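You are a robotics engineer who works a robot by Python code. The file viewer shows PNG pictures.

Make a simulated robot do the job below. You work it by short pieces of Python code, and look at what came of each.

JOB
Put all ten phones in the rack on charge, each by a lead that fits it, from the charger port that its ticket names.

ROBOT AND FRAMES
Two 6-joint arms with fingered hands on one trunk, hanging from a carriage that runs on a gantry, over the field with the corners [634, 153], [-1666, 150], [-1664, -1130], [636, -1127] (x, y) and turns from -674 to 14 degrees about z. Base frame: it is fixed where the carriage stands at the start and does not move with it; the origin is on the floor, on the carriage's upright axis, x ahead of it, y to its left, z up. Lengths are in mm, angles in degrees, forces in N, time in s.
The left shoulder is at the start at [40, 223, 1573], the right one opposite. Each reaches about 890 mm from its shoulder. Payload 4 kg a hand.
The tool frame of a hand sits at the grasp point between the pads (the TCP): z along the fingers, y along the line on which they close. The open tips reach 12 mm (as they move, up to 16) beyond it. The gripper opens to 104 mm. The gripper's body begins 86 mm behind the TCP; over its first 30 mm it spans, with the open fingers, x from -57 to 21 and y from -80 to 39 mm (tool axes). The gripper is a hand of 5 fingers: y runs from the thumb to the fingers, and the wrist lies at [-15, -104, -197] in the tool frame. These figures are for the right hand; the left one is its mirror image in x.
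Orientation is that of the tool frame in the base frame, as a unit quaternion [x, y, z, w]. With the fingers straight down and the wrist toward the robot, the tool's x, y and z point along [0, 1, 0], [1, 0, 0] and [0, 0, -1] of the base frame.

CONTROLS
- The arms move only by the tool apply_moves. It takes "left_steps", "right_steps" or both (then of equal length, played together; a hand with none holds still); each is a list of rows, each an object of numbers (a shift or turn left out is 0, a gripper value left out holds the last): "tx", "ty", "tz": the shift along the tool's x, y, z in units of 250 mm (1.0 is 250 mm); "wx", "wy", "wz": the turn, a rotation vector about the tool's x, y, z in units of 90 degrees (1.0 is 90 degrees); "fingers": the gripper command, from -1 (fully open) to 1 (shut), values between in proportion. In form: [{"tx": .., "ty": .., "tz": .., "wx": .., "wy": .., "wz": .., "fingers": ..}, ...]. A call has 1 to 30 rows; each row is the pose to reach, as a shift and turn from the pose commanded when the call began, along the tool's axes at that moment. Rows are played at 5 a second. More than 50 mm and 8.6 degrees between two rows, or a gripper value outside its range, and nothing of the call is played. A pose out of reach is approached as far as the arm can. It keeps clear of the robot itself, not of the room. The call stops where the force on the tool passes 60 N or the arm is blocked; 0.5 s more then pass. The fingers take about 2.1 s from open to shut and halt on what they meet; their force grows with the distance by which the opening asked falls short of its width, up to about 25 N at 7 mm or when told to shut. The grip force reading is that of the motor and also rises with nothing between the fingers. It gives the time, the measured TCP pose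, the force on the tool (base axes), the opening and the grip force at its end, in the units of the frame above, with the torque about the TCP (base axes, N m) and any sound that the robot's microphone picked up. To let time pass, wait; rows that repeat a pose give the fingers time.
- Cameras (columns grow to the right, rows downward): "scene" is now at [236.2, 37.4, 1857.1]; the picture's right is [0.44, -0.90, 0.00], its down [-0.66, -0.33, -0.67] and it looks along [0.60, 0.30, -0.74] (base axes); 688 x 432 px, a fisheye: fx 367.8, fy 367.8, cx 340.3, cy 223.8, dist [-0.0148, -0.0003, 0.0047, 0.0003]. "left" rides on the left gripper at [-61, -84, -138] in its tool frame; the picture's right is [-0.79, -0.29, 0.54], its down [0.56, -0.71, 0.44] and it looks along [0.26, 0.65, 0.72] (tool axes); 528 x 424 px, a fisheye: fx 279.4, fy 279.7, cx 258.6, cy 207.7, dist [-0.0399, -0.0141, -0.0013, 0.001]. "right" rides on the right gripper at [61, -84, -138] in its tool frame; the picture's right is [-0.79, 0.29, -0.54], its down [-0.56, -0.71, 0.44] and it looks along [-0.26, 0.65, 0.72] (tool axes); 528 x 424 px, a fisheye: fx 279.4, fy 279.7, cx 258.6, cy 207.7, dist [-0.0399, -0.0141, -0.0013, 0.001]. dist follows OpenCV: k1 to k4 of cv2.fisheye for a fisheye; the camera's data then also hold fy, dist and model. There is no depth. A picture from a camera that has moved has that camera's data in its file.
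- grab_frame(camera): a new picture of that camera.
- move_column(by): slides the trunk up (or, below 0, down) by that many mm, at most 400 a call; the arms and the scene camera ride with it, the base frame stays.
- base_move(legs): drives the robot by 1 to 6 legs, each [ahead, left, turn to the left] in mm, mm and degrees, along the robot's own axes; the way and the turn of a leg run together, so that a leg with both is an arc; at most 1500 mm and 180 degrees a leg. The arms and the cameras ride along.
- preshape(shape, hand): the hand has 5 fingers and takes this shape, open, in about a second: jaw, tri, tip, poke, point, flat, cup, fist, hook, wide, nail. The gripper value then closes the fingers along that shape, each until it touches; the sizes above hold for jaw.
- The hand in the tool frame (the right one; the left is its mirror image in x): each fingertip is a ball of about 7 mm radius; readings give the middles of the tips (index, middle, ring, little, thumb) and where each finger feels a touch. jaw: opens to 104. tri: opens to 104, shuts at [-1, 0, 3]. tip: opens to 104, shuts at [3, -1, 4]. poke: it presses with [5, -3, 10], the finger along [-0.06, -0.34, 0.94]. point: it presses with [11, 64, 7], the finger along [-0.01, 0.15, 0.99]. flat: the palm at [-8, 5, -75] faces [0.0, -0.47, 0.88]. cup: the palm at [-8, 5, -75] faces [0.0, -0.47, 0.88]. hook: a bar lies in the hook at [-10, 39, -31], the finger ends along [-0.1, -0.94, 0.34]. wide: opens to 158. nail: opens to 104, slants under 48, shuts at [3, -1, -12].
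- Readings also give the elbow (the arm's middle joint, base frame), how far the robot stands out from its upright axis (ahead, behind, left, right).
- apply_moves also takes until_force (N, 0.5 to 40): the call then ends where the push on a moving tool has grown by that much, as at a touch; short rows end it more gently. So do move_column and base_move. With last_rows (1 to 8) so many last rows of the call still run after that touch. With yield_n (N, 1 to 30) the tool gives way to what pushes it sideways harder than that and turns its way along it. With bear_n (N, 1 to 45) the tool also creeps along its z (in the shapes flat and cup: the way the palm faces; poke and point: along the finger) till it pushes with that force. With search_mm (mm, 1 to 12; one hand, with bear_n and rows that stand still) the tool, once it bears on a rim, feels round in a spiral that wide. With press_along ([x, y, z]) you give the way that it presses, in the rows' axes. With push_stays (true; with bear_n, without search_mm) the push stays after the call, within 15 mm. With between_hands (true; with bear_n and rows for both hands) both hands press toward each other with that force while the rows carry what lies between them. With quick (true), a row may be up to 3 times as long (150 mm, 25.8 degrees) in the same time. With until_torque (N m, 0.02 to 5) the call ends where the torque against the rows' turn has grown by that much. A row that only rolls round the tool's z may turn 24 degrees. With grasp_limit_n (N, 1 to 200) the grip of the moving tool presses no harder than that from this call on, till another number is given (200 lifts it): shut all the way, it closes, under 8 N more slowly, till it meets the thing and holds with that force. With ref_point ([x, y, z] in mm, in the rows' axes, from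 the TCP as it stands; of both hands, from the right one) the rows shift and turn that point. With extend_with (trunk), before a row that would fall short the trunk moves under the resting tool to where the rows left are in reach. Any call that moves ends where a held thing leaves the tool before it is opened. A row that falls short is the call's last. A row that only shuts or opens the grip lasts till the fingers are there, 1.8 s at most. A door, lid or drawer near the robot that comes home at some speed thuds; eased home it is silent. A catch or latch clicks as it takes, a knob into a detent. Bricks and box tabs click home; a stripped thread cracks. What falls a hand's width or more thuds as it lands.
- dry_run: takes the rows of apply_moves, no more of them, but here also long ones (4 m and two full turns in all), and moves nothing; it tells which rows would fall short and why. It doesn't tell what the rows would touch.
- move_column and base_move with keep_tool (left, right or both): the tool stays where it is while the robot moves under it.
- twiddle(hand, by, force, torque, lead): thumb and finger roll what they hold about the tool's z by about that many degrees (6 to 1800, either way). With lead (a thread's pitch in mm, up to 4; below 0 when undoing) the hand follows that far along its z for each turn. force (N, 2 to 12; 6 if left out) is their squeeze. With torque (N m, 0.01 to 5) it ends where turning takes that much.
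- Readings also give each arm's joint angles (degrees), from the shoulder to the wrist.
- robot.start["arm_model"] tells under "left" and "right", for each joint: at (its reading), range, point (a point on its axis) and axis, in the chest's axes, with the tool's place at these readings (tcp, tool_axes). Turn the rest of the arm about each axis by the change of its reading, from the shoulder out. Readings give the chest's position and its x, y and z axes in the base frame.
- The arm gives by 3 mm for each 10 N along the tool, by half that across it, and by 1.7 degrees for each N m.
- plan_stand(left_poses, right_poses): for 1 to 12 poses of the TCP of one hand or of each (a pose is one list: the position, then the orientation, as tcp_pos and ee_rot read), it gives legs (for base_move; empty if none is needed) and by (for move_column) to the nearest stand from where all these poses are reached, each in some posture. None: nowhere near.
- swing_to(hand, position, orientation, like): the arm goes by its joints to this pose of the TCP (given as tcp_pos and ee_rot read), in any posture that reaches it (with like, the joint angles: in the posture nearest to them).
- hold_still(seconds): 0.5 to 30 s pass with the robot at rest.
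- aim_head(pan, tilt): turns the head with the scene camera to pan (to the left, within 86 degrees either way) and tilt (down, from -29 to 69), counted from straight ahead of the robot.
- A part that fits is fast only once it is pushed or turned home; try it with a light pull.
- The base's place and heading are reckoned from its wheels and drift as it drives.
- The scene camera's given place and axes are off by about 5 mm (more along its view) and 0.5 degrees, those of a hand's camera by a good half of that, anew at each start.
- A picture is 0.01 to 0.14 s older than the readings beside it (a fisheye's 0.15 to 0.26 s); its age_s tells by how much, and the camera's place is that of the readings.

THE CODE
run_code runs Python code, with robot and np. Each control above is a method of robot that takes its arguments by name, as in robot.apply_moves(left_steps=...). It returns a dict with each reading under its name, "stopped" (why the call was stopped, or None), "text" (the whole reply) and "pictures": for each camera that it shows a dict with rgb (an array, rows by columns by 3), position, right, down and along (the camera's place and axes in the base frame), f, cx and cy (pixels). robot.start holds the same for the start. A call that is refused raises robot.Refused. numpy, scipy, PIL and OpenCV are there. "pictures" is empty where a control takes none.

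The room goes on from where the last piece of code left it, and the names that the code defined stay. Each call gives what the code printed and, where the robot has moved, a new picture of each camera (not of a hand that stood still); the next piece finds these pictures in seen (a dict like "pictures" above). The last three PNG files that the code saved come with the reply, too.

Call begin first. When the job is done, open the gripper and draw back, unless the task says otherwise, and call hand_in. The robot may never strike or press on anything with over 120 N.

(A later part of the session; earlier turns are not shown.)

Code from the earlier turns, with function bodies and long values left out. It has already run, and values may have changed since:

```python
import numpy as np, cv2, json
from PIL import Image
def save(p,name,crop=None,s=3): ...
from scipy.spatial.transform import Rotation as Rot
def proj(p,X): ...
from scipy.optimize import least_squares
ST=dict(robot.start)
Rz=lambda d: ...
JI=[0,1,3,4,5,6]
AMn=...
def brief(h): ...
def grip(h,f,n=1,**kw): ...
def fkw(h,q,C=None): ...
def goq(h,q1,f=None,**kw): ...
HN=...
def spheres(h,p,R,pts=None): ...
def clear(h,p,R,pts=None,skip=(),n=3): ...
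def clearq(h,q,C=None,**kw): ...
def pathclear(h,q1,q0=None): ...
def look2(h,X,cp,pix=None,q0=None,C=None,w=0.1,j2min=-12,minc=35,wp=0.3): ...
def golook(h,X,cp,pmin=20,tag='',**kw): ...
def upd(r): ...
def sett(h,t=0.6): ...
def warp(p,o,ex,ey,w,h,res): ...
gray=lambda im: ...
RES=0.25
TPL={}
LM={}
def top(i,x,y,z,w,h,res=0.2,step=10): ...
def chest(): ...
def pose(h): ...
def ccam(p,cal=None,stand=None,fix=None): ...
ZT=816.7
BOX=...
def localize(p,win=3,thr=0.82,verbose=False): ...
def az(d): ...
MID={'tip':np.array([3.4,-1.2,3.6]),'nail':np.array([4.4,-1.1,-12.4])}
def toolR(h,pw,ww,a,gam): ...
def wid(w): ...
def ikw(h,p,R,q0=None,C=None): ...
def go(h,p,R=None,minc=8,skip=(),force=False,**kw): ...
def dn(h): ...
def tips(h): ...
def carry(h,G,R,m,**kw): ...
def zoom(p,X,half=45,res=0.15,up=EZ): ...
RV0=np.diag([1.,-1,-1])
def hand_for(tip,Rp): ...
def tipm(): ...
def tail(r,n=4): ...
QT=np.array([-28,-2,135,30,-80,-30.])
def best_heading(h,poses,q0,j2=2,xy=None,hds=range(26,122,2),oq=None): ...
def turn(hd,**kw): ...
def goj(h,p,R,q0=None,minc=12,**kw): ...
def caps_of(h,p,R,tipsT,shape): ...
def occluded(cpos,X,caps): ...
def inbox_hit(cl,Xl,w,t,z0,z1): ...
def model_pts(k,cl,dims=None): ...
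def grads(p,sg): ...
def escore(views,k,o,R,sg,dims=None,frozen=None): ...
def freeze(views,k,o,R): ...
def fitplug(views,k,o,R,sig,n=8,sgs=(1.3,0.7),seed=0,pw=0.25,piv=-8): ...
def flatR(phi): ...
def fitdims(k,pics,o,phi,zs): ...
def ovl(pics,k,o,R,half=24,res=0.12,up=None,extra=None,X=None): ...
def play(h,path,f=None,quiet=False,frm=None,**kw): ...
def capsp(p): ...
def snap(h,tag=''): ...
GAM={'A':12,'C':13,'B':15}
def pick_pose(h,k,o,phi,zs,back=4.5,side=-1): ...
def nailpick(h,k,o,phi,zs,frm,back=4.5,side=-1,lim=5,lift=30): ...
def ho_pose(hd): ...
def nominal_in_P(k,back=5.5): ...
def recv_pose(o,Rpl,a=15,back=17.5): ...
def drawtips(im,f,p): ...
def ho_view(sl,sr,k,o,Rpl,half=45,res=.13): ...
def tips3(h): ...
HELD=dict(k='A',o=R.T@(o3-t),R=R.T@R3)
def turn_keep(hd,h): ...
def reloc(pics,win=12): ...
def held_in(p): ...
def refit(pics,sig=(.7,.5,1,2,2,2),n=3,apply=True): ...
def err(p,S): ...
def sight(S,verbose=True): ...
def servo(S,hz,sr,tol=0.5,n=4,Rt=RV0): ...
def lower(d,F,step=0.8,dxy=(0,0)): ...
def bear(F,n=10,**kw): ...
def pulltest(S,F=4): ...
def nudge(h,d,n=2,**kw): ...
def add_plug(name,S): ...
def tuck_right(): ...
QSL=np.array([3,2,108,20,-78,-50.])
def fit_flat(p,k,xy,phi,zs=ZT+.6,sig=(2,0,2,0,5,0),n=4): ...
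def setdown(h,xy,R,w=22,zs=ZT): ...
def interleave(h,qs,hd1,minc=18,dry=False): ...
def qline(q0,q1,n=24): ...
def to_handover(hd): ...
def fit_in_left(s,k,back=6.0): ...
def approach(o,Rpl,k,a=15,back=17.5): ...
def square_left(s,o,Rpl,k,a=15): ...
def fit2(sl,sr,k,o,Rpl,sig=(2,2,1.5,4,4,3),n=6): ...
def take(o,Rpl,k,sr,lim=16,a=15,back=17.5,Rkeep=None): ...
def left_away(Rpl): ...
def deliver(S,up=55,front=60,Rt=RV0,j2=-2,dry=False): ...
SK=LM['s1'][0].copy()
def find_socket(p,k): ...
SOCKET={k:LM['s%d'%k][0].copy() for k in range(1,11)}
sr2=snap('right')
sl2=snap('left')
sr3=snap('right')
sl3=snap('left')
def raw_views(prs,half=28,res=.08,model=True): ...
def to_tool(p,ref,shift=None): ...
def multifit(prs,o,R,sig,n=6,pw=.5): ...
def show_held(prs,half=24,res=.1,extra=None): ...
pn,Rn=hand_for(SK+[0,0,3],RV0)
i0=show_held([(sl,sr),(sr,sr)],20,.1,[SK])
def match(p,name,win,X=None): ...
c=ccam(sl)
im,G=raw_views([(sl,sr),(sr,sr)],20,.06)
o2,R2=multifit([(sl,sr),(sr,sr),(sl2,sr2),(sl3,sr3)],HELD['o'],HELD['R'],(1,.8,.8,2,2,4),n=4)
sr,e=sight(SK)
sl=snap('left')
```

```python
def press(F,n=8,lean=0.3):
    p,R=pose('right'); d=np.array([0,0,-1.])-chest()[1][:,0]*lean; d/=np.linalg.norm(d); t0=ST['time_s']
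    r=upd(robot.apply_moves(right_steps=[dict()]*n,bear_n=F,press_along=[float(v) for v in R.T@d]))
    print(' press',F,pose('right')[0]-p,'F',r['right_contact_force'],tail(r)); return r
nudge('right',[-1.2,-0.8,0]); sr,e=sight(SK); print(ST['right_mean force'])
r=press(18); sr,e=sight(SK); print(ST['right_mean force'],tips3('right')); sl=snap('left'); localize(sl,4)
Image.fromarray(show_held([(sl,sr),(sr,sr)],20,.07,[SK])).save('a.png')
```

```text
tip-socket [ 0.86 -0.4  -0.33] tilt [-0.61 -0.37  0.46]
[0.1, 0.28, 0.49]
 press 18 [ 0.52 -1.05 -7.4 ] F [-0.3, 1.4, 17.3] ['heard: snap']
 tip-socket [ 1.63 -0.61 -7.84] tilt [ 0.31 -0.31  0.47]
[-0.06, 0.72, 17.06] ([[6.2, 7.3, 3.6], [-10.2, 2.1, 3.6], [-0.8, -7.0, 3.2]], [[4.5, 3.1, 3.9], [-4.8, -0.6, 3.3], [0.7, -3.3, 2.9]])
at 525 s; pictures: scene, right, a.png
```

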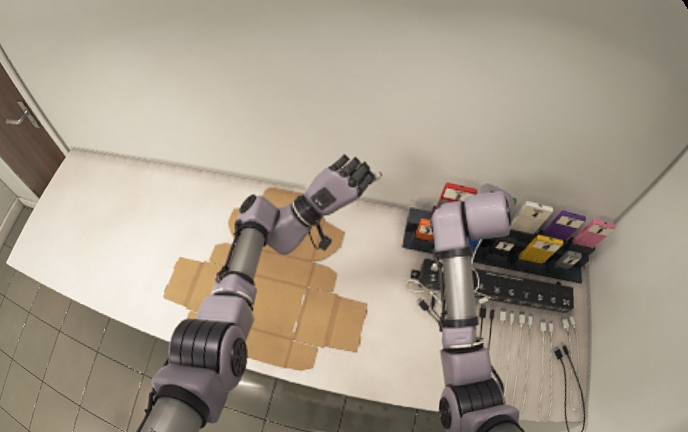

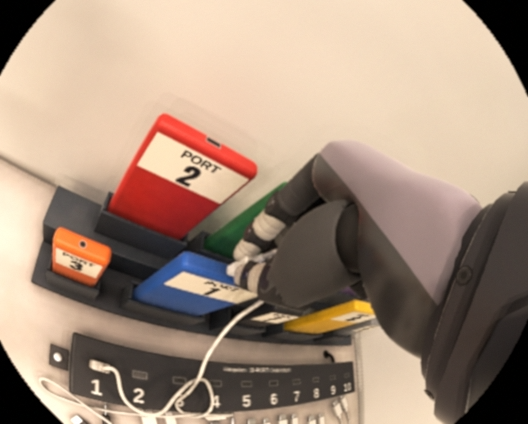

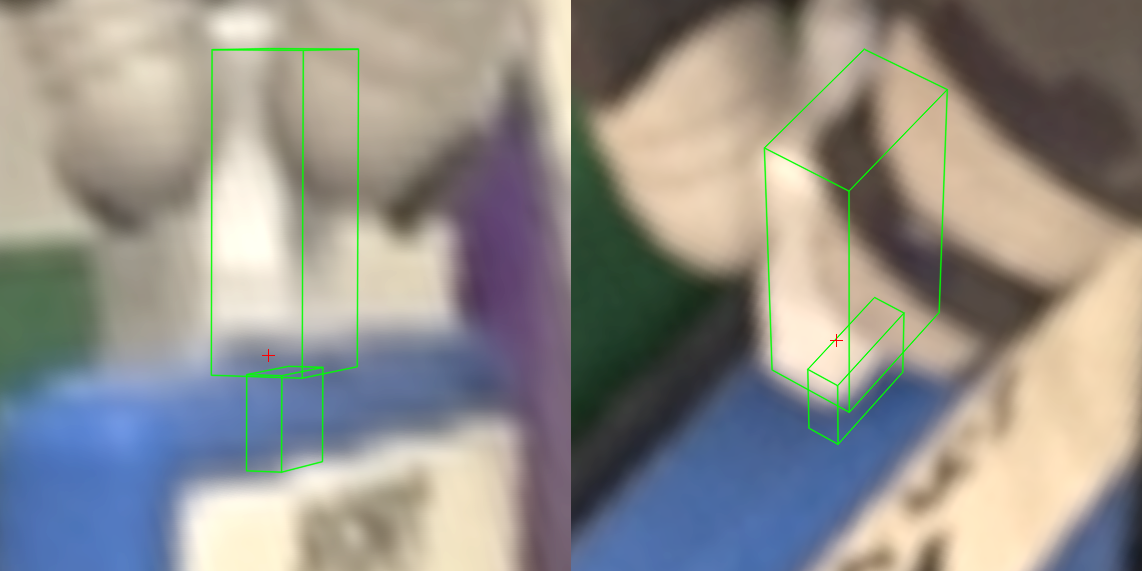

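```python
import inspect
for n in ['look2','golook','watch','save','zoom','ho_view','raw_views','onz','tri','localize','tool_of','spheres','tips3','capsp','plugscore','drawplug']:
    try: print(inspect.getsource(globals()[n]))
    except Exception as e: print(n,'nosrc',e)
print(brief('right')); print(brief('left')); print(BOX); print(list(LM)); print(HN)
```

```text
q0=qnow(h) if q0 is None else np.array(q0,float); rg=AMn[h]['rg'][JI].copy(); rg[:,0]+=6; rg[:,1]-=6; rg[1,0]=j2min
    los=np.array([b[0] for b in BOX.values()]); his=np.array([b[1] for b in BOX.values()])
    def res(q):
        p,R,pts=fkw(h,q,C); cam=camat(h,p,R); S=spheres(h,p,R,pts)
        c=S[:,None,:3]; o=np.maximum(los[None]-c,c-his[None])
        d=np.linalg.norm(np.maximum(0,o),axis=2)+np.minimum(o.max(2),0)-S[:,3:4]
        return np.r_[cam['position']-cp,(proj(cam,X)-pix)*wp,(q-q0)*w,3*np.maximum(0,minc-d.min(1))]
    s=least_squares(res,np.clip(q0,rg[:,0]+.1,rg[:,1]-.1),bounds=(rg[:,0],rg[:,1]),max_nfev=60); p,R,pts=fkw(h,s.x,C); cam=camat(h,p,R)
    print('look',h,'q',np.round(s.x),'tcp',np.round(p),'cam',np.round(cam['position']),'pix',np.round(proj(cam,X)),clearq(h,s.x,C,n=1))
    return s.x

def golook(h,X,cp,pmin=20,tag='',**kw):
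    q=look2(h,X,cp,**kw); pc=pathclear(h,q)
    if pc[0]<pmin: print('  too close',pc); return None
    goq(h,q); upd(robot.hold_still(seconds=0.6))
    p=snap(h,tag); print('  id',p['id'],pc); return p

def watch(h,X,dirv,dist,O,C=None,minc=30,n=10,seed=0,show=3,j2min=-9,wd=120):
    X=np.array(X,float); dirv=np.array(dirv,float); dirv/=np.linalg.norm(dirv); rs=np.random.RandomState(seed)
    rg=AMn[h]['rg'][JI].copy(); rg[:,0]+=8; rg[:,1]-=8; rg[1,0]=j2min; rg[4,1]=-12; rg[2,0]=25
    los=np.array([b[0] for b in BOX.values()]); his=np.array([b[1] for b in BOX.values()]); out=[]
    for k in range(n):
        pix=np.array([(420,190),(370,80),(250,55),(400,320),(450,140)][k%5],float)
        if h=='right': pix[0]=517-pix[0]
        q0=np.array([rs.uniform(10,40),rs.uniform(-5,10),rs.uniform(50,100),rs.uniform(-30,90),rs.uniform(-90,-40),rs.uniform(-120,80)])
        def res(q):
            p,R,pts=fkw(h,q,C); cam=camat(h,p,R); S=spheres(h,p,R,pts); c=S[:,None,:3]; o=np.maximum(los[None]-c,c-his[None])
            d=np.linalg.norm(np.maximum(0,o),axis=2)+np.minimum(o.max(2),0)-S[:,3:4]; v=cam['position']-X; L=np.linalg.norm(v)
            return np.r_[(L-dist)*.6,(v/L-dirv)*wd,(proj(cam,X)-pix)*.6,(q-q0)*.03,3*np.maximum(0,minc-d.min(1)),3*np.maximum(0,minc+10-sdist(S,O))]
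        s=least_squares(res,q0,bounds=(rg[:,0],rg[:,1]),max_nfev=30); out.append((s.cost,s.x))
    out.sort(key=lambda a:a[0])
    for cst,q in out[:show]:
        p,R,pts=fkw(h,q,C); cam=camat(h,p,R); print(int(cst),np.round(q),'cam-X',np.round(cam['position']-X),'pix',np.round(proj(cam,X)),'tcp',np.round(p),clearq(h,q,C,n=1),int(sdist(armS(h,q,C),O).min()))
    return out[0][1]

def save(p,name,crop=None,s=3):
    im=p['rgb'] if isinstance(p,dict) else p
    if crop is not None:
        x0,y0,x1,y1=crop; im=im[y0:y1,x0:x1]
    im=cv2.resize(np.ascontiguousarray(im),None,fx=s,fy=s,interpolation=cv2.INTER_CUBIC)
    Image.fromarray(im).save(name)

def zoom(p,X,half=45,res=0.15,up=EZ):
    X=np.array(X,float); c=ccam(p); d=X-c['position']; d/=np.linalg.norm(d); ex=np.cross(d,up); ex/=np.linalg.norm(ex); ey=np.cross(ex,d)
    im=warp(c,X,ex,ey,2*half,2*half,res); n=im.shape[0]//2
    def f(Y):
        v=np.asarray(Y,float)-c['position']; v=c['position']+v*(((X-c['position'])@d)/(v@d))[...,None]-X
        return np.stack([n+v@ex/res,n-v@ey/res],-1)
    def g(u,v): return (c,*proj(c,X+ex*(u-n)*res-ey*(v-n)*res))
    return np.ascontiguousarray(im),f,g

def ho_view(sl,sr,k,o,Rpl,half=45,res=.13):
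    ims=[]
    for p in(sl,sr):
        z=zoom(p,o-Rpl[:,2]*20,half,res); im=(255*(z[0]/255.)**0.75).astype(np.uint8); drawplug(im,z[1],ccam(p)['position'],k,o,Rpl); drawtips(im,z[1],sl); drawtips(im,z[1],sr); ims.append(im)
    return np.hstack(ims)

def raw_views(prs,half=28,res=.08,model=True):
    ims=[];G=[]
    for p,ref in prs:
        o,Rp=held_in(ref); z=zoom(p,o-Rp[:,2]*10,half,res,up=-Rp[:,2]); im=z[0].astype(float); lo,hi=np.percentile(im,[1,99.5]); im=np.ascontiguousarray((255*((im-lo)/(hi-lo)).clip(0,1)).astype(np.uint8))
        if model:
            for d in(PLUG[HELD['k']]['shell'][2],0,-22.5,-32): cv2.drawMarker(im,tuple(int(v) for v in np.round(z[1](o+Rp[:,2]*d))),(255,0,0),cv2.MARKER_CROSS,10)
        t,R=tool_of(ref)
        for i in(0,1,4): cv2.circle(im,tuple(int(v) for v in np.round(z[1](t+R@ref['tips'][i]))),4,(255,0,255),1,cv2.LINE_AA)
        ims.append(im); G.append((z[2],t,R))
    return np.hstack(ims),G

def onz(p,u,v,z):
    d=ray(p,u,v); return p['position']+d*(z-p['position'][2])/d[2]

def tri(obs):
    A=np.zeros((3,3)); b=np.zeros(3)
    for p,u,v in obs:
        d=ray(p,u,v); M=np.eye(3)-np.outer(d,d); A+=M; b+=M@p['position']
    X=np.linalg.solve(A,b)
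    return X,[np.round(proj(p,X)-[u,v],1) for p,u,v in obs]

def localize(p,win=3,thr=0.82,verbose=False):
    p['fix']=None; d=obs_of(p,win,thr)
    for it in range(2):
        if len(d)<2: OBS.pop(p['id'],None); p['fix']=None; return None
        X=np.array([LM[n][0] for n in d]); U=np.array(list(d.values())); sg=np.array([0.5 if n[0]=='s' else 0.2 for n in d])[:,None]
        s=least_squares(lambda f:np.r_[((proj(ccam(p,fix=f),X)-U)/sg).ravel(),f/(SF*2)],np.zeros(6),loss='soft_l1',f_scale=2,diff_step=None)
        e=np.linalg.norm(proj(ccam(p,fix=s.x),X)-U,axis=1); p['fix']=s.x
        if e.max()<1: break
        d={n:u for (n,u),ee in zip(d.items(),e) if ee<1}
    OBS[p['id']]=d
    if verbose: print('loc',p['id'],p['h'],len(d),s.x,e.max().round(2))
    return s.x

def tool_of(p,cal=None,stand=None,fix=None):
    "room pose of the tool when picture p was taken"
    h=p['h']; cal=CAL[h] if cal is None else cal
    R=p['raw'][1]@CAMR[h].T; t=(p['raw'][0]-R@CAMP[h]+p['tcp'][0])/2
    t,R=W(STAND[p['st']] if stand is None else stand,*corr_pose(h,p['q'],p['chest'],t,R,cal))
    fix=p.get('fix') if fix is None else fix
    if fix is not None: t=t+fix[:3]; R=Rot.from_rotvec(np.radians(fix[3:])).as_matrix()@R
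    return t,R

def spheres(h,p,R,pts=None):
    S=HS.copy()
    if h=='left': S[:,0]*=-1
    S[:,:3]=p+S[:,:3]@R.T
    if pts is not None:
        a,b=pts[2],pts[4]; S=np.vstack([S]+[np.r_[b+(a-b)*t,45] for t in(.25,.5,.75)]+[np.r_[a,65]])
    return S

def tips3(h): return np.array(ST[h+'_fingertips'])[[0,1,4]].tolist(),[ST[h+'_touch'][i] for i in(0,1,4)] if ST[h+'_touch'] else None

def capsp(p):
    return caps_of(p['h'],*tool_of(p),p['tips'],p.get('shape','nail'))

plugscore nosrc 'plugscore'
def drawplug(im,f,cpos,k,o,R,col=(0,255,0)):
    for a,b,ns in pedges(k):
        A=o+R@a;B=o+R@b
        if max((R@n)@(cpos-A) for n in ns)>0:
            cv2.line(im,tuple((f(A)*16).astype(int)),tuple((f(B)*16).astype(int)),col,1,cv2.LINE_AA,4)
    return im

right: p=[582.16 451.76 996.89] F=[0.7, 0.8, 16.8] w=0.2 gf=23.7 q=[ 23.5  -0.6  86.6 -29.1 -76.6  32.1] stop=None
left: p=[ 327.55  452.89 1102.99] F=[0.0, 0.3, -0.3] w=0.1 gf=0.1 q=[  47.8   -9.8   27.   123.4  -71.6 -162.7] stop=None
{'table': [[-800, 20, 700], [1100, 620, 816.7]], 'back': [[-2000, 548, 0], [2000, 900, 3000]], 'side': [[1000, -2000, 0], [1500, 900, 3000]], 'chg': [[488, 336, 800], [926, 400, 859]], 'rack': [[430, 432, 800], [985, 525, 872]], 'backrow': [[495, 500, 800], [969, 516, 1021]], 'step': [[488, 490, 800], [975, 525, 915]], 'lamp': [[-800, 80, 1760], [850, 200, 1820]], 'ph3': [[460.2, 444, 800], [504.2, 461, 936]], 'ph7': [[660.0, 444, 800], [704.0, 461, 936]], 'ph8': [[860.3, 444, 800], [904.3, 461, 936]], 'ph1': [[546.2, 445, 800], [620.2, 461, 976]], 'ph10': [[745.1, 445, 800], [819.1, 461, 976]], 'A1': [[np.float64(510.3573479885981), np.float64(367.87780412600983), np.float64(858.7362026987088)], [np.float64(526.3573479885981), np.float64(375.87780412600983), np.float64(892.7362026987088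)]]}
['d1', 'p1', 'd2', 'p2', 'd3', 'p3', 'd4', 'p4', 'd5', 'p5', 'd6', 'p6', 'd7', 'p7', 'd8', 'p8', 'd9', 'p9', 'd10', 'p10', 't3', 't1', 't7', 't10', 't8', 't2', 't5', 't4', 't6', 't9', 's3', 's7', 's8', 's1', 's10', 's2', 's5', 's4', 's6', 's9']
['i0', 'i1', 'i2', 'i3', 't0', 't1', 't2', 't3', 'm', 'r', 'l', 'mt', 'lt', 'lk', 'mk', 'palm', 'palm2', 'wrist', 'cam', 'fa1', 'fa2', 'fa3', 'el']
at 525 s; pictures: none, as the robot has not moved
```

```python
def unload(target=1.5,maxit=6):
    for i in range(maxit):
        F=np.array(sett('right',.5)['right_contact_force']); print(' F',F,pose('right')[0])
        if F[2]<target+1.0: break
        dz=min(5,(F[2]-target)*0.3); fw=chest()[1][:,0]
        nudge('right',np.array([0,0,dz])+fw*dz*0.28,n=1)
    return F
unload()
print(tips3('right'))
sr=snap('right'); localize(sr,3); sl=snap('left'); localize(sl,4)
Image.fromarray(np.hstack([zoom(sr,SOCKET[1]+[0,0,12],35,.12)[0],zoom(sl,SOCKET[1]+[0,0,12],35,.12)[0]])).save('a.png')
```

```text
F [ 0.6  0.  16.9] [582.26 451.76 996.99]
 F [ 0.   1.5 11.4] [582.76 450.96 997.1 ]
 F [0.7 0.3 7.1] [583.46 450.27 998.2 ]
 F [ 1.5 -0.1  3.9] [583.36 450.27 998.41]
 F [1.3 0.8 3.6] [583.36 451.27 998.  ]
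 F [0.6 0.3 3.1] [583.16 450.77 998.2 ]
([[5.5, 6.6, 4.6], [-10.2, 2.1, 3.6], [0.8, -7.8, 3.2]], [[5.4, 3.1, 3.9], [-4.9, -0.7, 2.7], [1.7, -2.8, 3.0]])
at 531 s; pictures: scene, a.png
```

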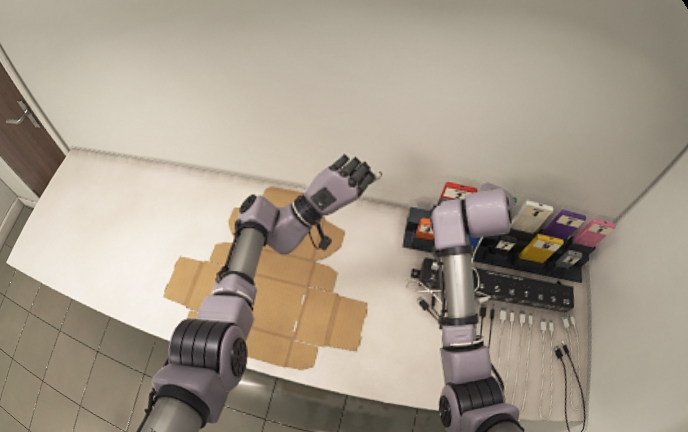

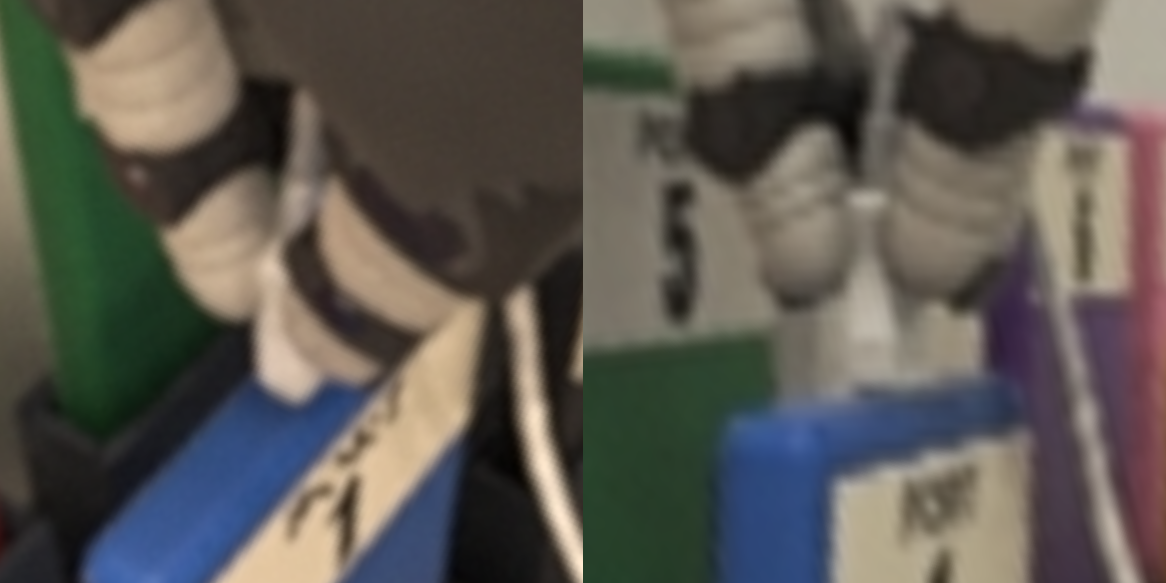

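```python
grip('right',wid(20),3); sett('right',.5); print(brief('right'),tips3('right'))
sl1=snap('left'); localize(sl1,4)
p,R=pose('right')
play('right',[(p+[-d*.25,-d*.1,d],R) for d in (6,15,30,50)]); sett('right',.6); print(brief('right'))
sr=snap('right'); localize(sr,3); sl=snap('left'); localize(sl,4)
Image.fromarray(np.hstack([zoom(sl1,SOCKET[1]+[0,0,25],50,.2)[0],zoom(sl,SOCKET[1]+[0,0,25],50,.2)[0],zoom(sr,SOCKET[1]+[0,0,25],50,.2)[0]])).save('a.png')
save(sl,'b.png',s=2); save(sr,'c.png',s=2)
```

```text
right: p=[581.06 449.06 997.21] F=[0.0, -0.1, -0.6] w=21.5 gf=0.1 q=[ 24.   -0.6  86.2 -28.8 -77.5  31.7] stop=None ([[6.9, 17.1, 4.3], [-10.4, 16.8, 3.8], [0.4, -17.6, 4.0]], None)
right: p=[ 569.86  445.01 1046.77] F=[-0.2, 0.2, 0.0] w=21.5 gf=0.0 q=[ 27.2  -2.7  91.3 -30.3 -84.8  27.7] stop=None
at 535 s; pictures: scene, right, a.png, b.png, c.png
```

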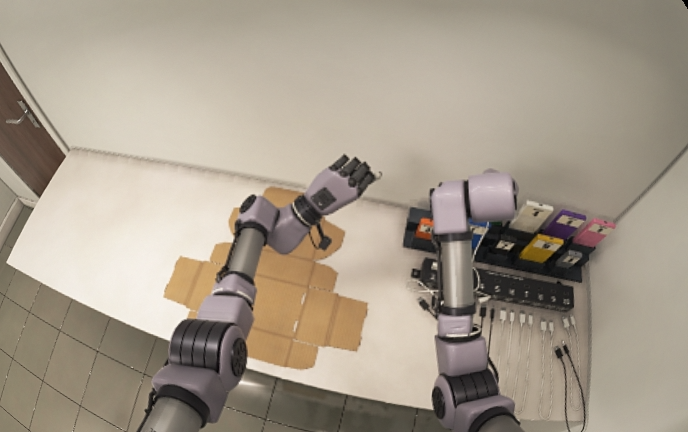

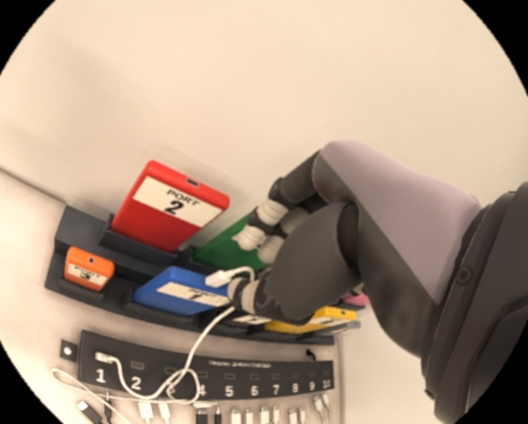

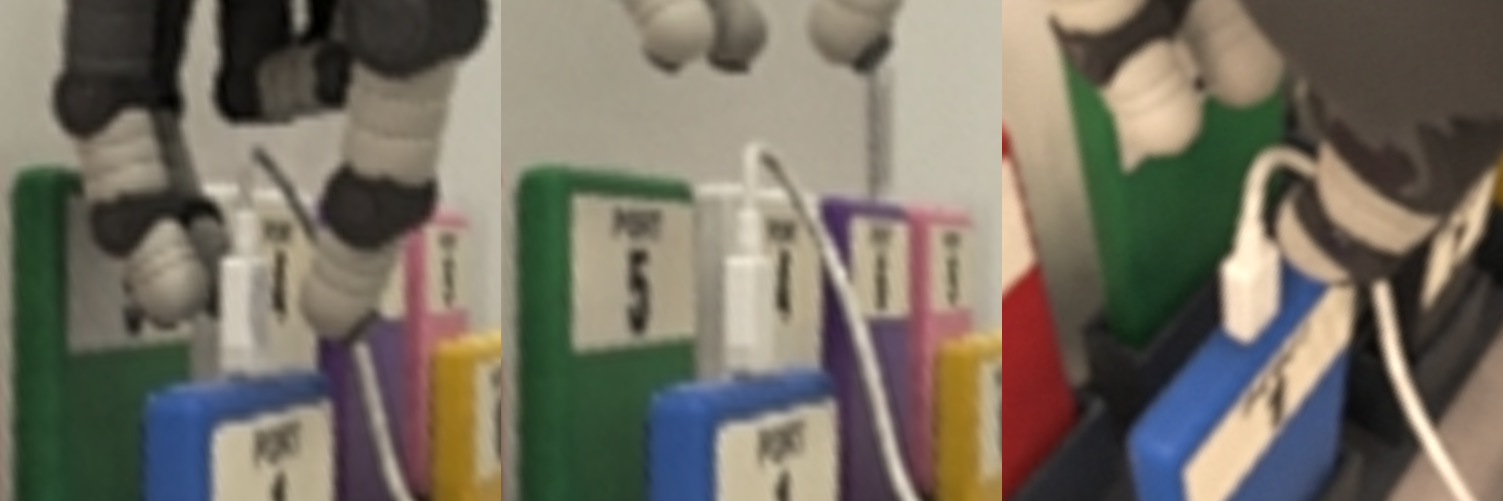

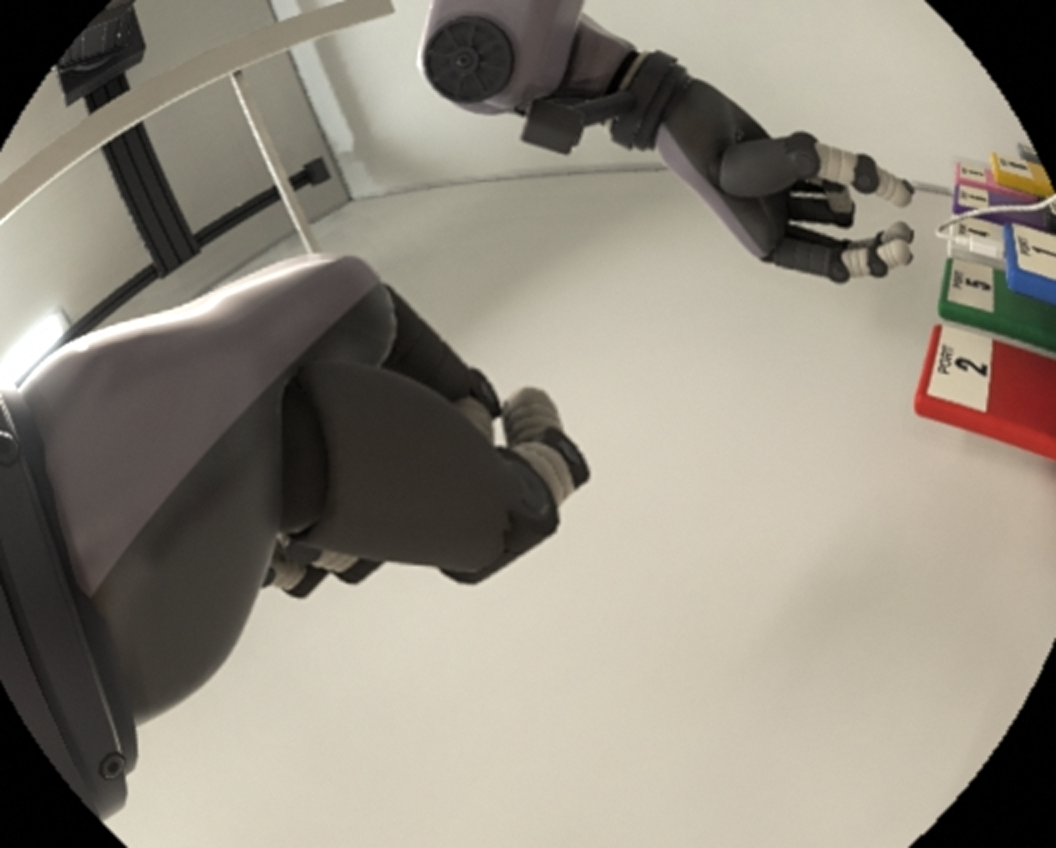

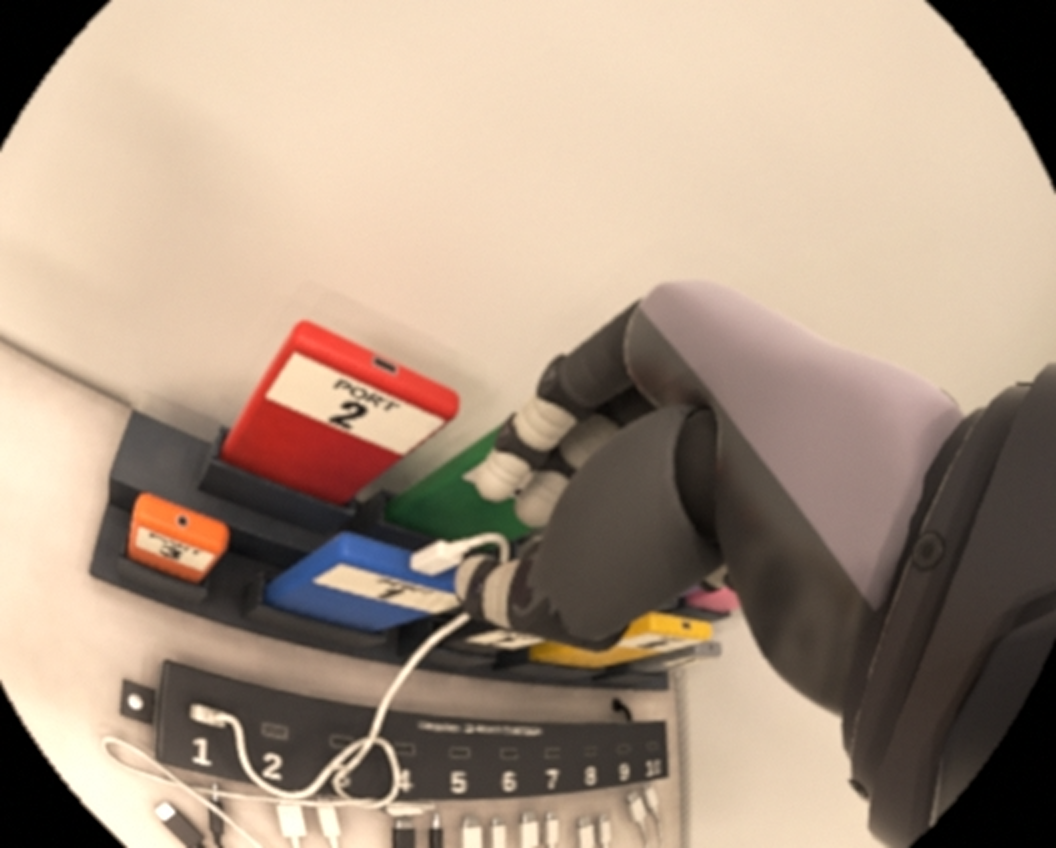

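```python
BOX['C1']=[[SOCKET[1][0]-8,SOCKET[1][1]-6,976],[SOCKET[1][0]+10,SOCKET[1][1]+4,1020]]
p,R=pose('right'); go('right',[585,330,1060],R); print(brief('right'))
print(pathclear('left',QSL))
q=look2('right',[570,330,825],[555,300,1060],pix=(170,260))
print(pathclear('right',q))
```

```text
right: p=[ 583.86  329.43 1061.66] F=[-0.3, -0.6, -0.3] w=21.5 gf=0.1 q=[ 12.9  -9.6 116.7 -36.4 -92.3  19. ] stop=None
(52, 'table', 't0')
look right q [  9.  11.  99.   4. -85.  20.] tcp [615. 347. 908.] cam [ 554.  299. 1063.] pix [160. 262.] [(34, 'chg', 'i0')]
(32, 'ph1', 'i2')
at 536 s; pictures: scene, right
```

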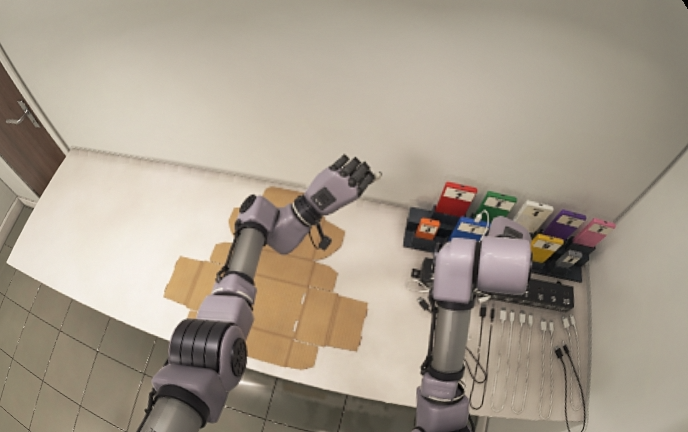

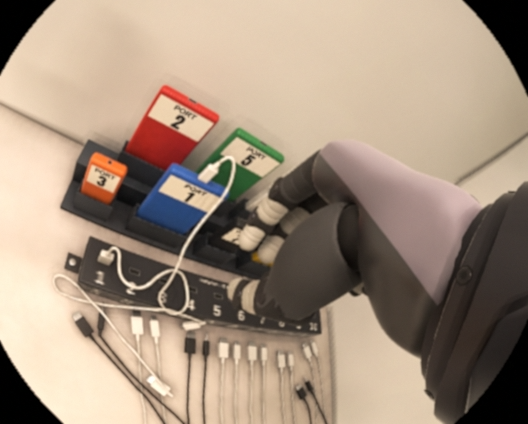

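```python
goq('left',QSL); upd(robot.preshape(shape='nail',hand='left'))
sett('right',.5); s0=snap('right'); localize(s0,4)
s1=golook('right',[560,310,825],[560,250,1110],pix=(170,270)); print(brief('right'))
localize(s1,4,verbose=True)
a=top(s1,570,270,825,280,300,.25,20); Image.fromarray(np.array(a)).save('a.png')
a=top(s0,570,270,825,280,300,.25,20); Image.fromarray(np.array(a)).save('b.png')
```

```text
look right q [ -2.  12. 117.   4. -87.  38.] tcp [609. 301. 953.] cam [ 560.  250. 1110.] pix [169. 270.] [(83, 'chg', 'i0')]
  id 141 (70, 'C1', 'i2')
right: p=[610.67 299.55 950.38] F=[-0.9, -0.6, 0.5] w=21.5 gf=0.0 q=[ -1.6  12.5 116.9   3.7 -86.5  38.1] stop=None
loc 141 right 9 [-0.68  0.46 -0.51  0.16  0.24 -0.02] 0.25
at 545 s; pictures: scene, right, left, a.png, b.png
```

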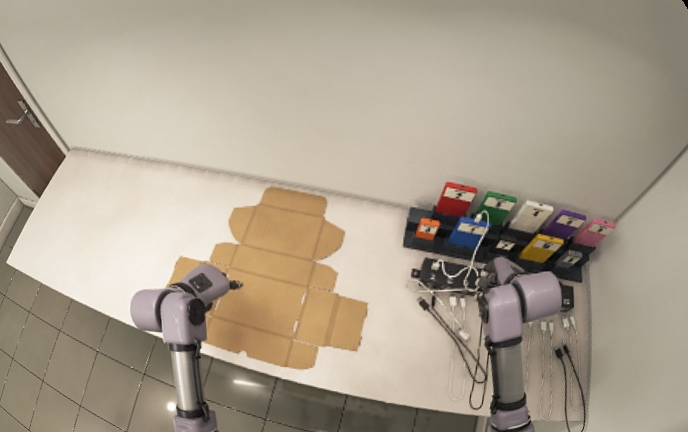

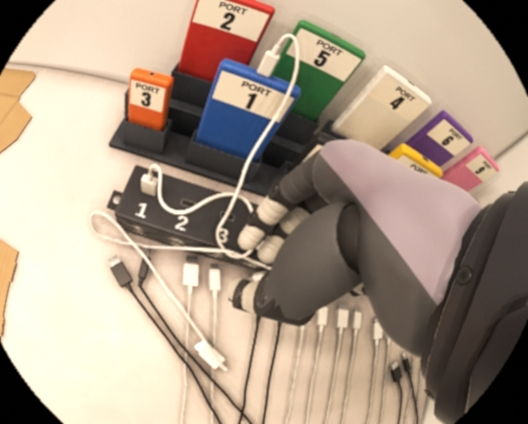

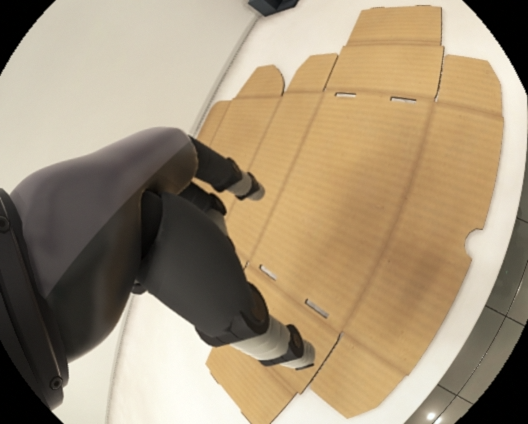

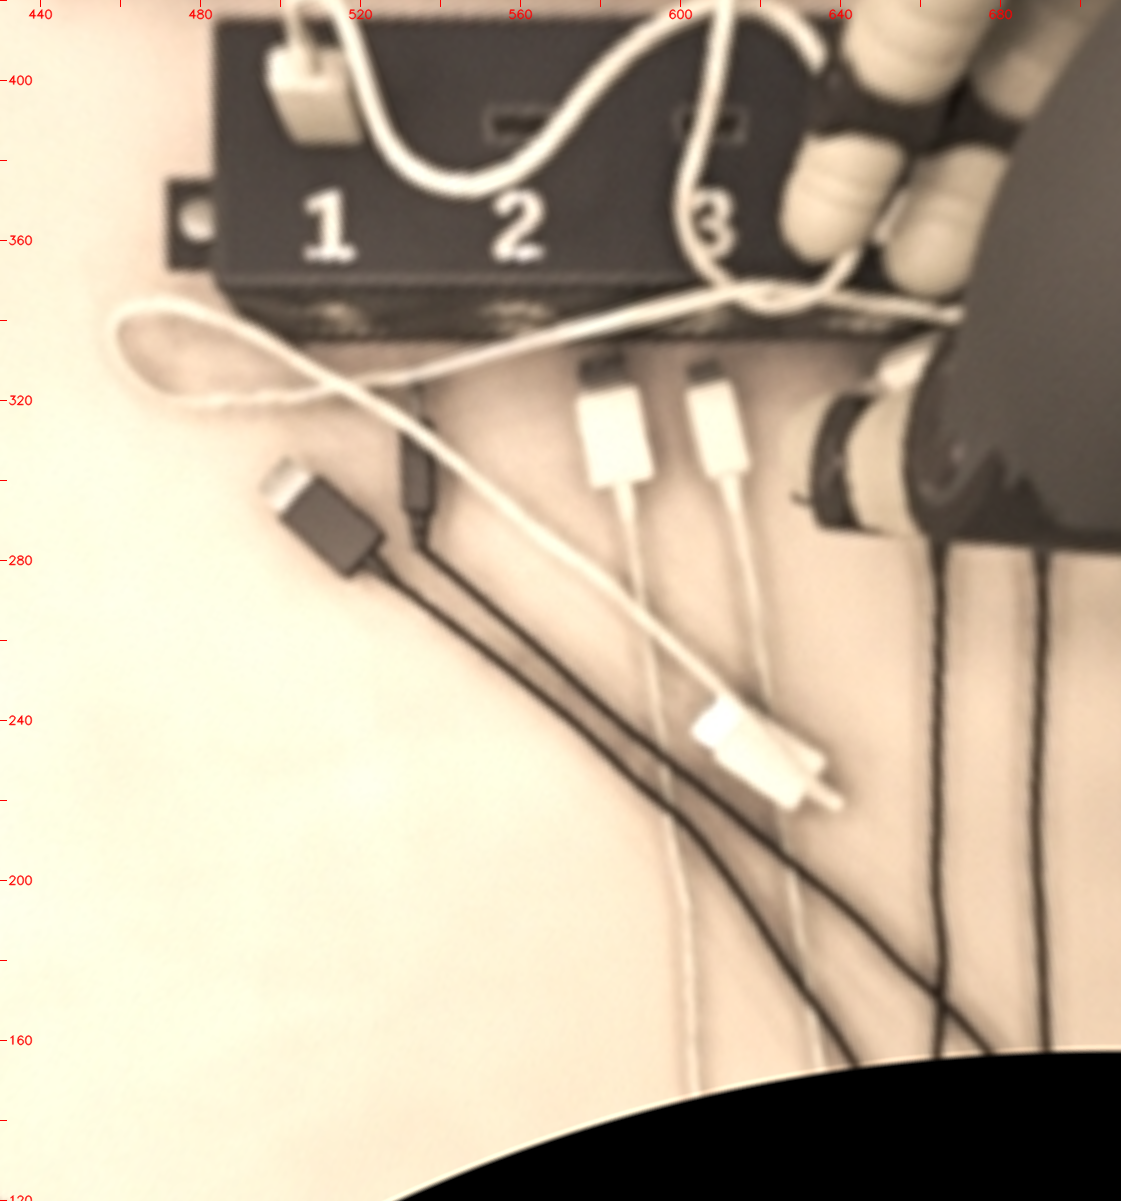

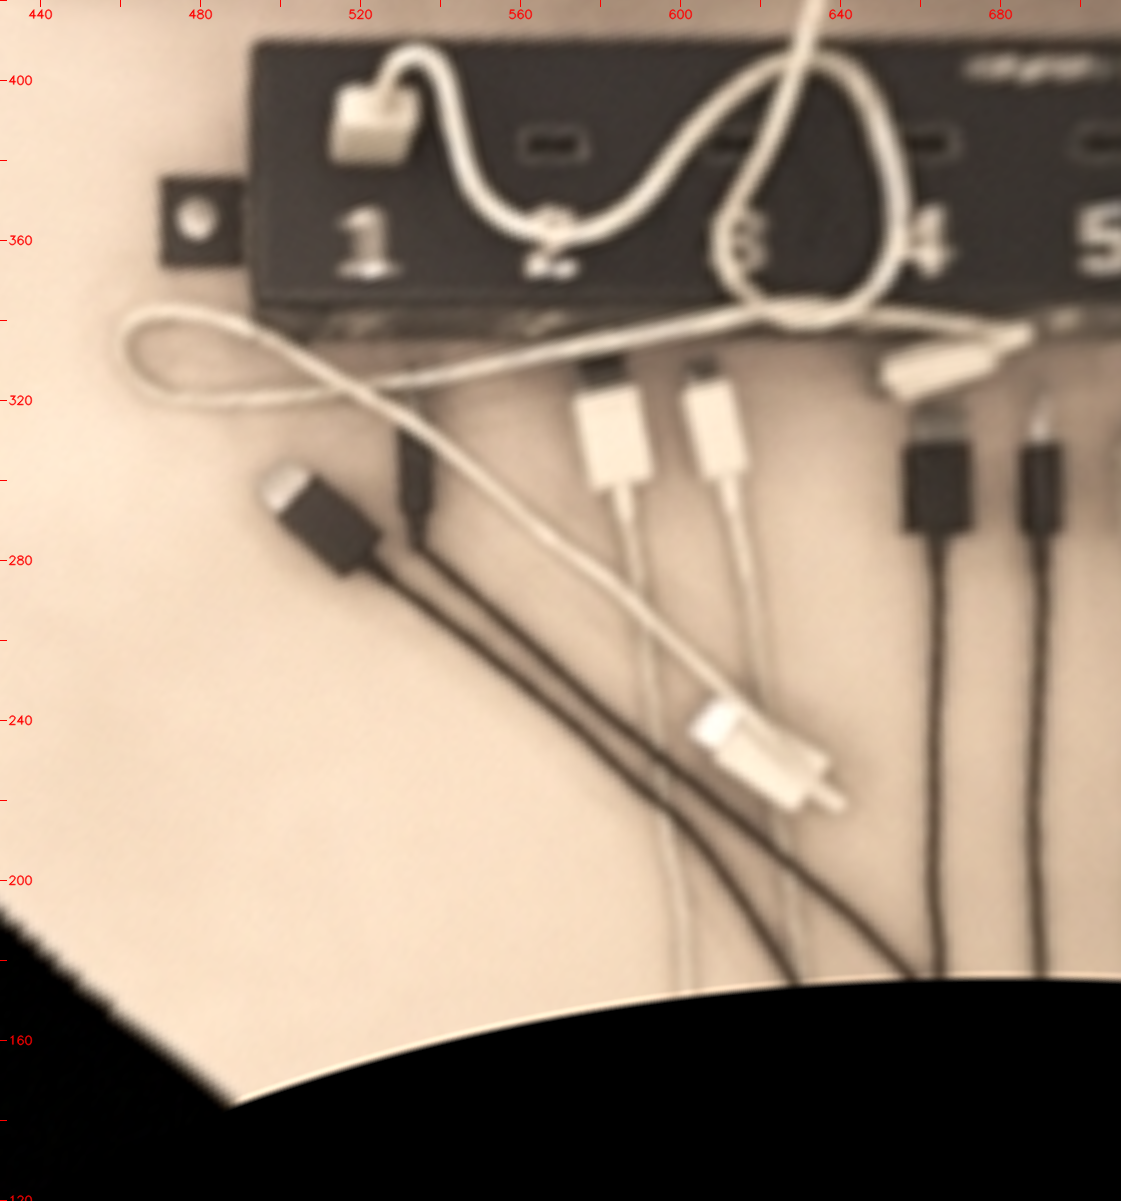

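```python
print(AMn['left']['rg'][JI],GAM,chest()[0])
for xy in [(420,280),(450,180),(620,232)]:
    row=[]
    for phi in range(0,360,30):
        Pp,Rp=pick_pose('left','A',np.r_[xy,0.],phi,ZT)
        bb=None
        for q6 in(-50,60,-140,150):
            b=best_heading('left',[(Pp,Rp)],[10,0,80,0,-60,q6],j2=0,oq=QT,hds=range(36,122,6))
            if b and (bb is None or b[0]<bb[0]): bb=b
        row.append((phi,None if bb is None else (int(bb[0]),bb[1],int(bb[2][5]))))
    print(xy,row)
sc=snap('scene'); Image.fromarray(np.array(top(sc,560,290,ZT,900,560,.7,50))).save('a.png')
```

```text
[[ -66.  170.]
 [ -23.  147.]
 [   2.  144.]
 [-164.  164.]
 [-115.  115.]
 [-172.  172.]] {'A': 12, 'C': 13, 'B': 15} [ 431.85 -219.85 1383.  ]
(420, 280) [(0, (45, 36, -114)), (30, (15, 72, -116)), (60, (2, 72, -89)), (90, (4, 66, -57)), (120, (4, 60, -21)), (150, (1, 54, 23)), (180, (4, 42, 71)), (210, (1, 42, 94)), (240, (13, 42, 118)), (270, None), (300, None), (330, None)]
(450, 180) [(0, (35, 36, -104)), (30, (19, 54, -95)), (60, (2, 60, -76)), (90, (4, 60, -52)), (120, (3, 42, 2)), (150, (8, 36, 49)), (180, None), (210, None), (240, None), (270, None), (300, None), (330, None)]
(620, 232) [(0, None), (30, (6, 48, -93)), (60, (5, 42, -62)), (90, (4, 42, -34)), (120, (11, 36, 7)), (150, None), (180, None), (210, None), (240, None), (270, None), (300, None), (330, None)]
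at 547 s; pictures: a.png
```

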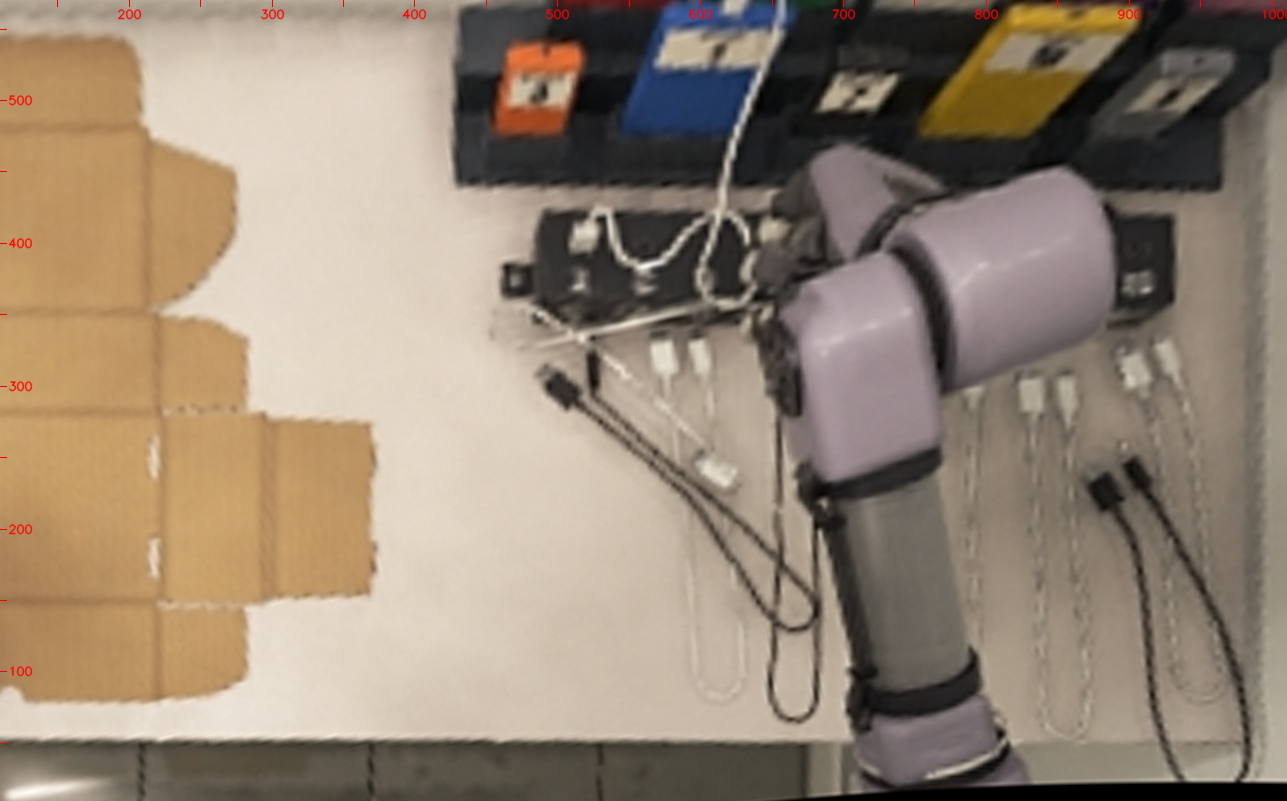

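```python
upd(robot.preshape(shape='tip',hand='right')); grip('right',wid(13),2,grasp_limit_n=5); print(tips('right'))
psi=52; Rk=toolR('right',az(psi+90),az(psi),90,21); m=MID['tip']; G=np.array([558,294,ZT+7.])
Pk=G-Rk@m
print(best_heading('right',[(Pk,Rk)],[10,0,80,0,-60,60],j2=2,hds=range(70,124,2)))
print(ikw('right',Pk,Rk),clear('right',Pk,Rk,n=5))
for z,t in[(1000,0),(1100,15),(1200,30),(1280,45)]:
    Rt_=Rot.from_rotvec(np.radians(t)*-chest()[1][:,1]).as_matrix()@Rk
    print(z,t,ikw('right',np.array([535,280,z])-Rt_@m,Rt_))
print(brief('right'))
```

```text
([[6.5, 12.8, 4.7], [-0.6, -15.0, 3.0]], None)
(np.float64(3.1126440728534552), 122, array([ -4.,   0.,  91., -37., -88.,  93.]))
(array([  4.9 , -11.94,  78.58, -49.08, -78.63,  85.31]), np.float64(0.0010738087652982008)) [(-1, 'table', 'i0'), (8, 'chg', 'i2'), (62, 'A1', 'i3'), (99, 'rack', 'i2'), (112, 'ph1', 'i2')]
1000 0 (array([  9.98, -22.64, 103.48, -59.33, -97.3 ,  62.13]), np.float64(0.001511644562610732))
1100 15 (array([ 11.55, -23.  , 119.63, -66.18, -91.13,  54.27]), np.float64(62.64910863098116))
1200 30 (array([ 19.06, -23.  , 131.14, -74.74, -81.4 ,  44.87]), np.float64(141.35658967338384))
1280 45 (array([  14.31,   40.63,  144.  , -164.  ,  103.92,  172.  ]), np.float64(423.07899609031824))
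right: p=[610.57 299.55 950.38] F=[0.2, -0.4, 0.4] w=11.5 gf=0.1 q=[ -1.6  12.5 116.8   3.7 -86.5  38.1] stop=None
at 553 s; pictures: scene, right
```

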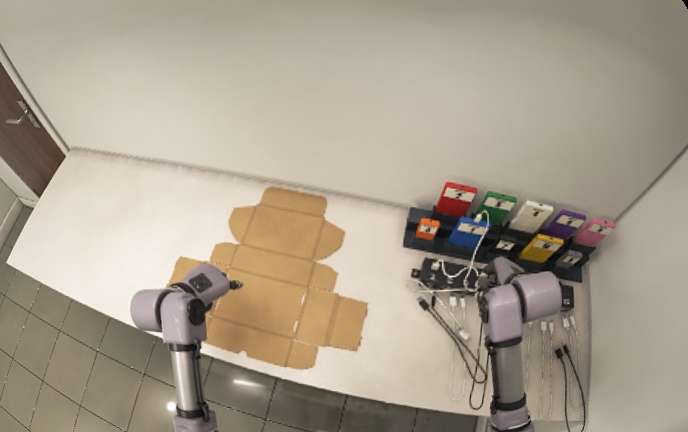

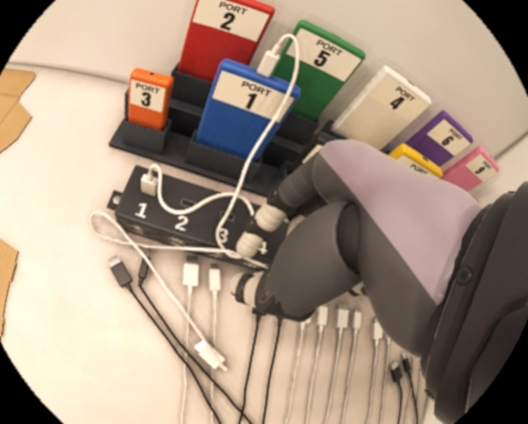

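```python
def freeik(h,G,m,q0,C=None,Rpref=None,wr=20,j2min=-8,minc=25):
    "joints that put the tool point m at G, the orientation being free"
    rg=AMn[h]['rg'][JI].copy(); rg[:,0]+=8; rg[:,1]-=8; rg[1,0]=j2min; rg[4,1]=-15; q0=np.array(q0,float)
    los=np.array([b[0] for k,b in BOX.items() if k!='table']); his=np.array([b[1] for k,b in BOX.items() if k!='table'])
    def res(q):
        p,R,pts=fkw(h,q,C); S=spheres(h,p,R,pts); c=S[:,None,:3]; o=np.maximum(los[None]-c,c-his[None])
        d=np.linalg.norm(np.maximum(0,o),axis=2)+np.minimum(o.max(2),0)-S[:,3:4]
        return np.r_[(p+R@m-G)*3,(q-q0)*.15,(Rot.from_matrix(R@Rpref.T).as_rotvec()*wr if Rpref is not None else []),np.maximum(0,minc-d.min(1))]
    s=least_squares(res,np.clip(q0,rg[:,0]+.1,rg[:,1]-.1),bounds=(rg[:,0],rg[:,1]),max_nfev=40); p,R,_=fkw(h,s.x,C)
    return s.x,p,R,np.linalg.norm(p+R@m-G)
C=(chest()[0],Rz(122)); q,_=ikw('right',Pk,Rk,[-4,0,91,-37,-88,93],C)
for G_ in [(556,290,860),(550,285,950),(545,280,1050),(540,280,1150),(535,285,1260),(470,310,1260),(400,340,1250),(400,340,1210),(405,250,1120),(410,150,1020),(460,200,960),(470,110,830)]:
    q,p,R,e=freeik('right',np.array(G_,float),m,q,C,Rk); print(G_,np.round(q),round(e,1),R[:,2].round(2),clearq('right',q,C,n=1))
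print(clearq('left',QSL,C))
```

```text
(556, 290, 860) [ -5.  -1.  97. -39. -92.  90.] 0.0 [ 0.01  0.02 -1.  ] [(24, 'chg', 'i1')]
(550, 285, 950) [  -2.   -3.  111.  -43. -104.   80.] 0.0 [ 0.    0.04 -1.  ] [(90, 'A1', 'i0')]
(545, 280, 1050) [   2.   -8.  124.  -54. -107.   66.] 0.0 [ 0.02  0.16 -0.99] [(149, 'C1', 'i1')]
(540, 280, 1150) [  13.   -8.  136.  -52. -107.   16.] 8.6 [ 0.19  0.14 -0.97] [(176, 'table', 'el')]
(535, 285, 1260) [  29.   -8.  136.  -63. -107.    6.] 31.0 [ 0.24  0.32 -0.92] [(204, 'back', 'i2')]
(470, 310, 1260) [  30.   -8.  136.  -41. -107.    9.] 37.7 [-0.02  0.37 -0.93] [(168, 'back', 'i2')]
(400, 340, 1250) [  30.   -8.  136.  -19. -107.   17.] 10.1 [-0.31  0.29 -0.91] [(161, 'back', 'i2')]
(400, 340, 1210) [  24.   -8.  136.  -20. -107.   41.] 1.2 [-0.48  0.22 -0.85] [(164, 'back', 'i2')]
(405, 250, 1120) [  11.   -8.  136.   -7. -107.   13.] 36.8 [-0.21 -0.05 -0.98] [(174, 'table', 'el')]
(410, 150, 1020) [  -7.   -8.  136.    9. -107.   15.] 33.7 [-0.19 -0.41 -0.89] [(166, 'table', 'i0')]
(460, 200, 960) [ -10.   -8.  131.  -15. -107.   67.] 0.1 [-0.43 -0.22 -0.88] [(129, 'table', 'i0')]
(470, 110, 830) [ -20.   -8.  116.   -6. -100.   83.] 0.1 [-0.47 -0.41 -0.78] [(-3, 'table', 'i0')]
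[(76, 'table', 'i0'), (437, 'back', 'i2'), (535, 'chg', 'i2')]
at 553 s; pictures: none, as the robot has not moved
```

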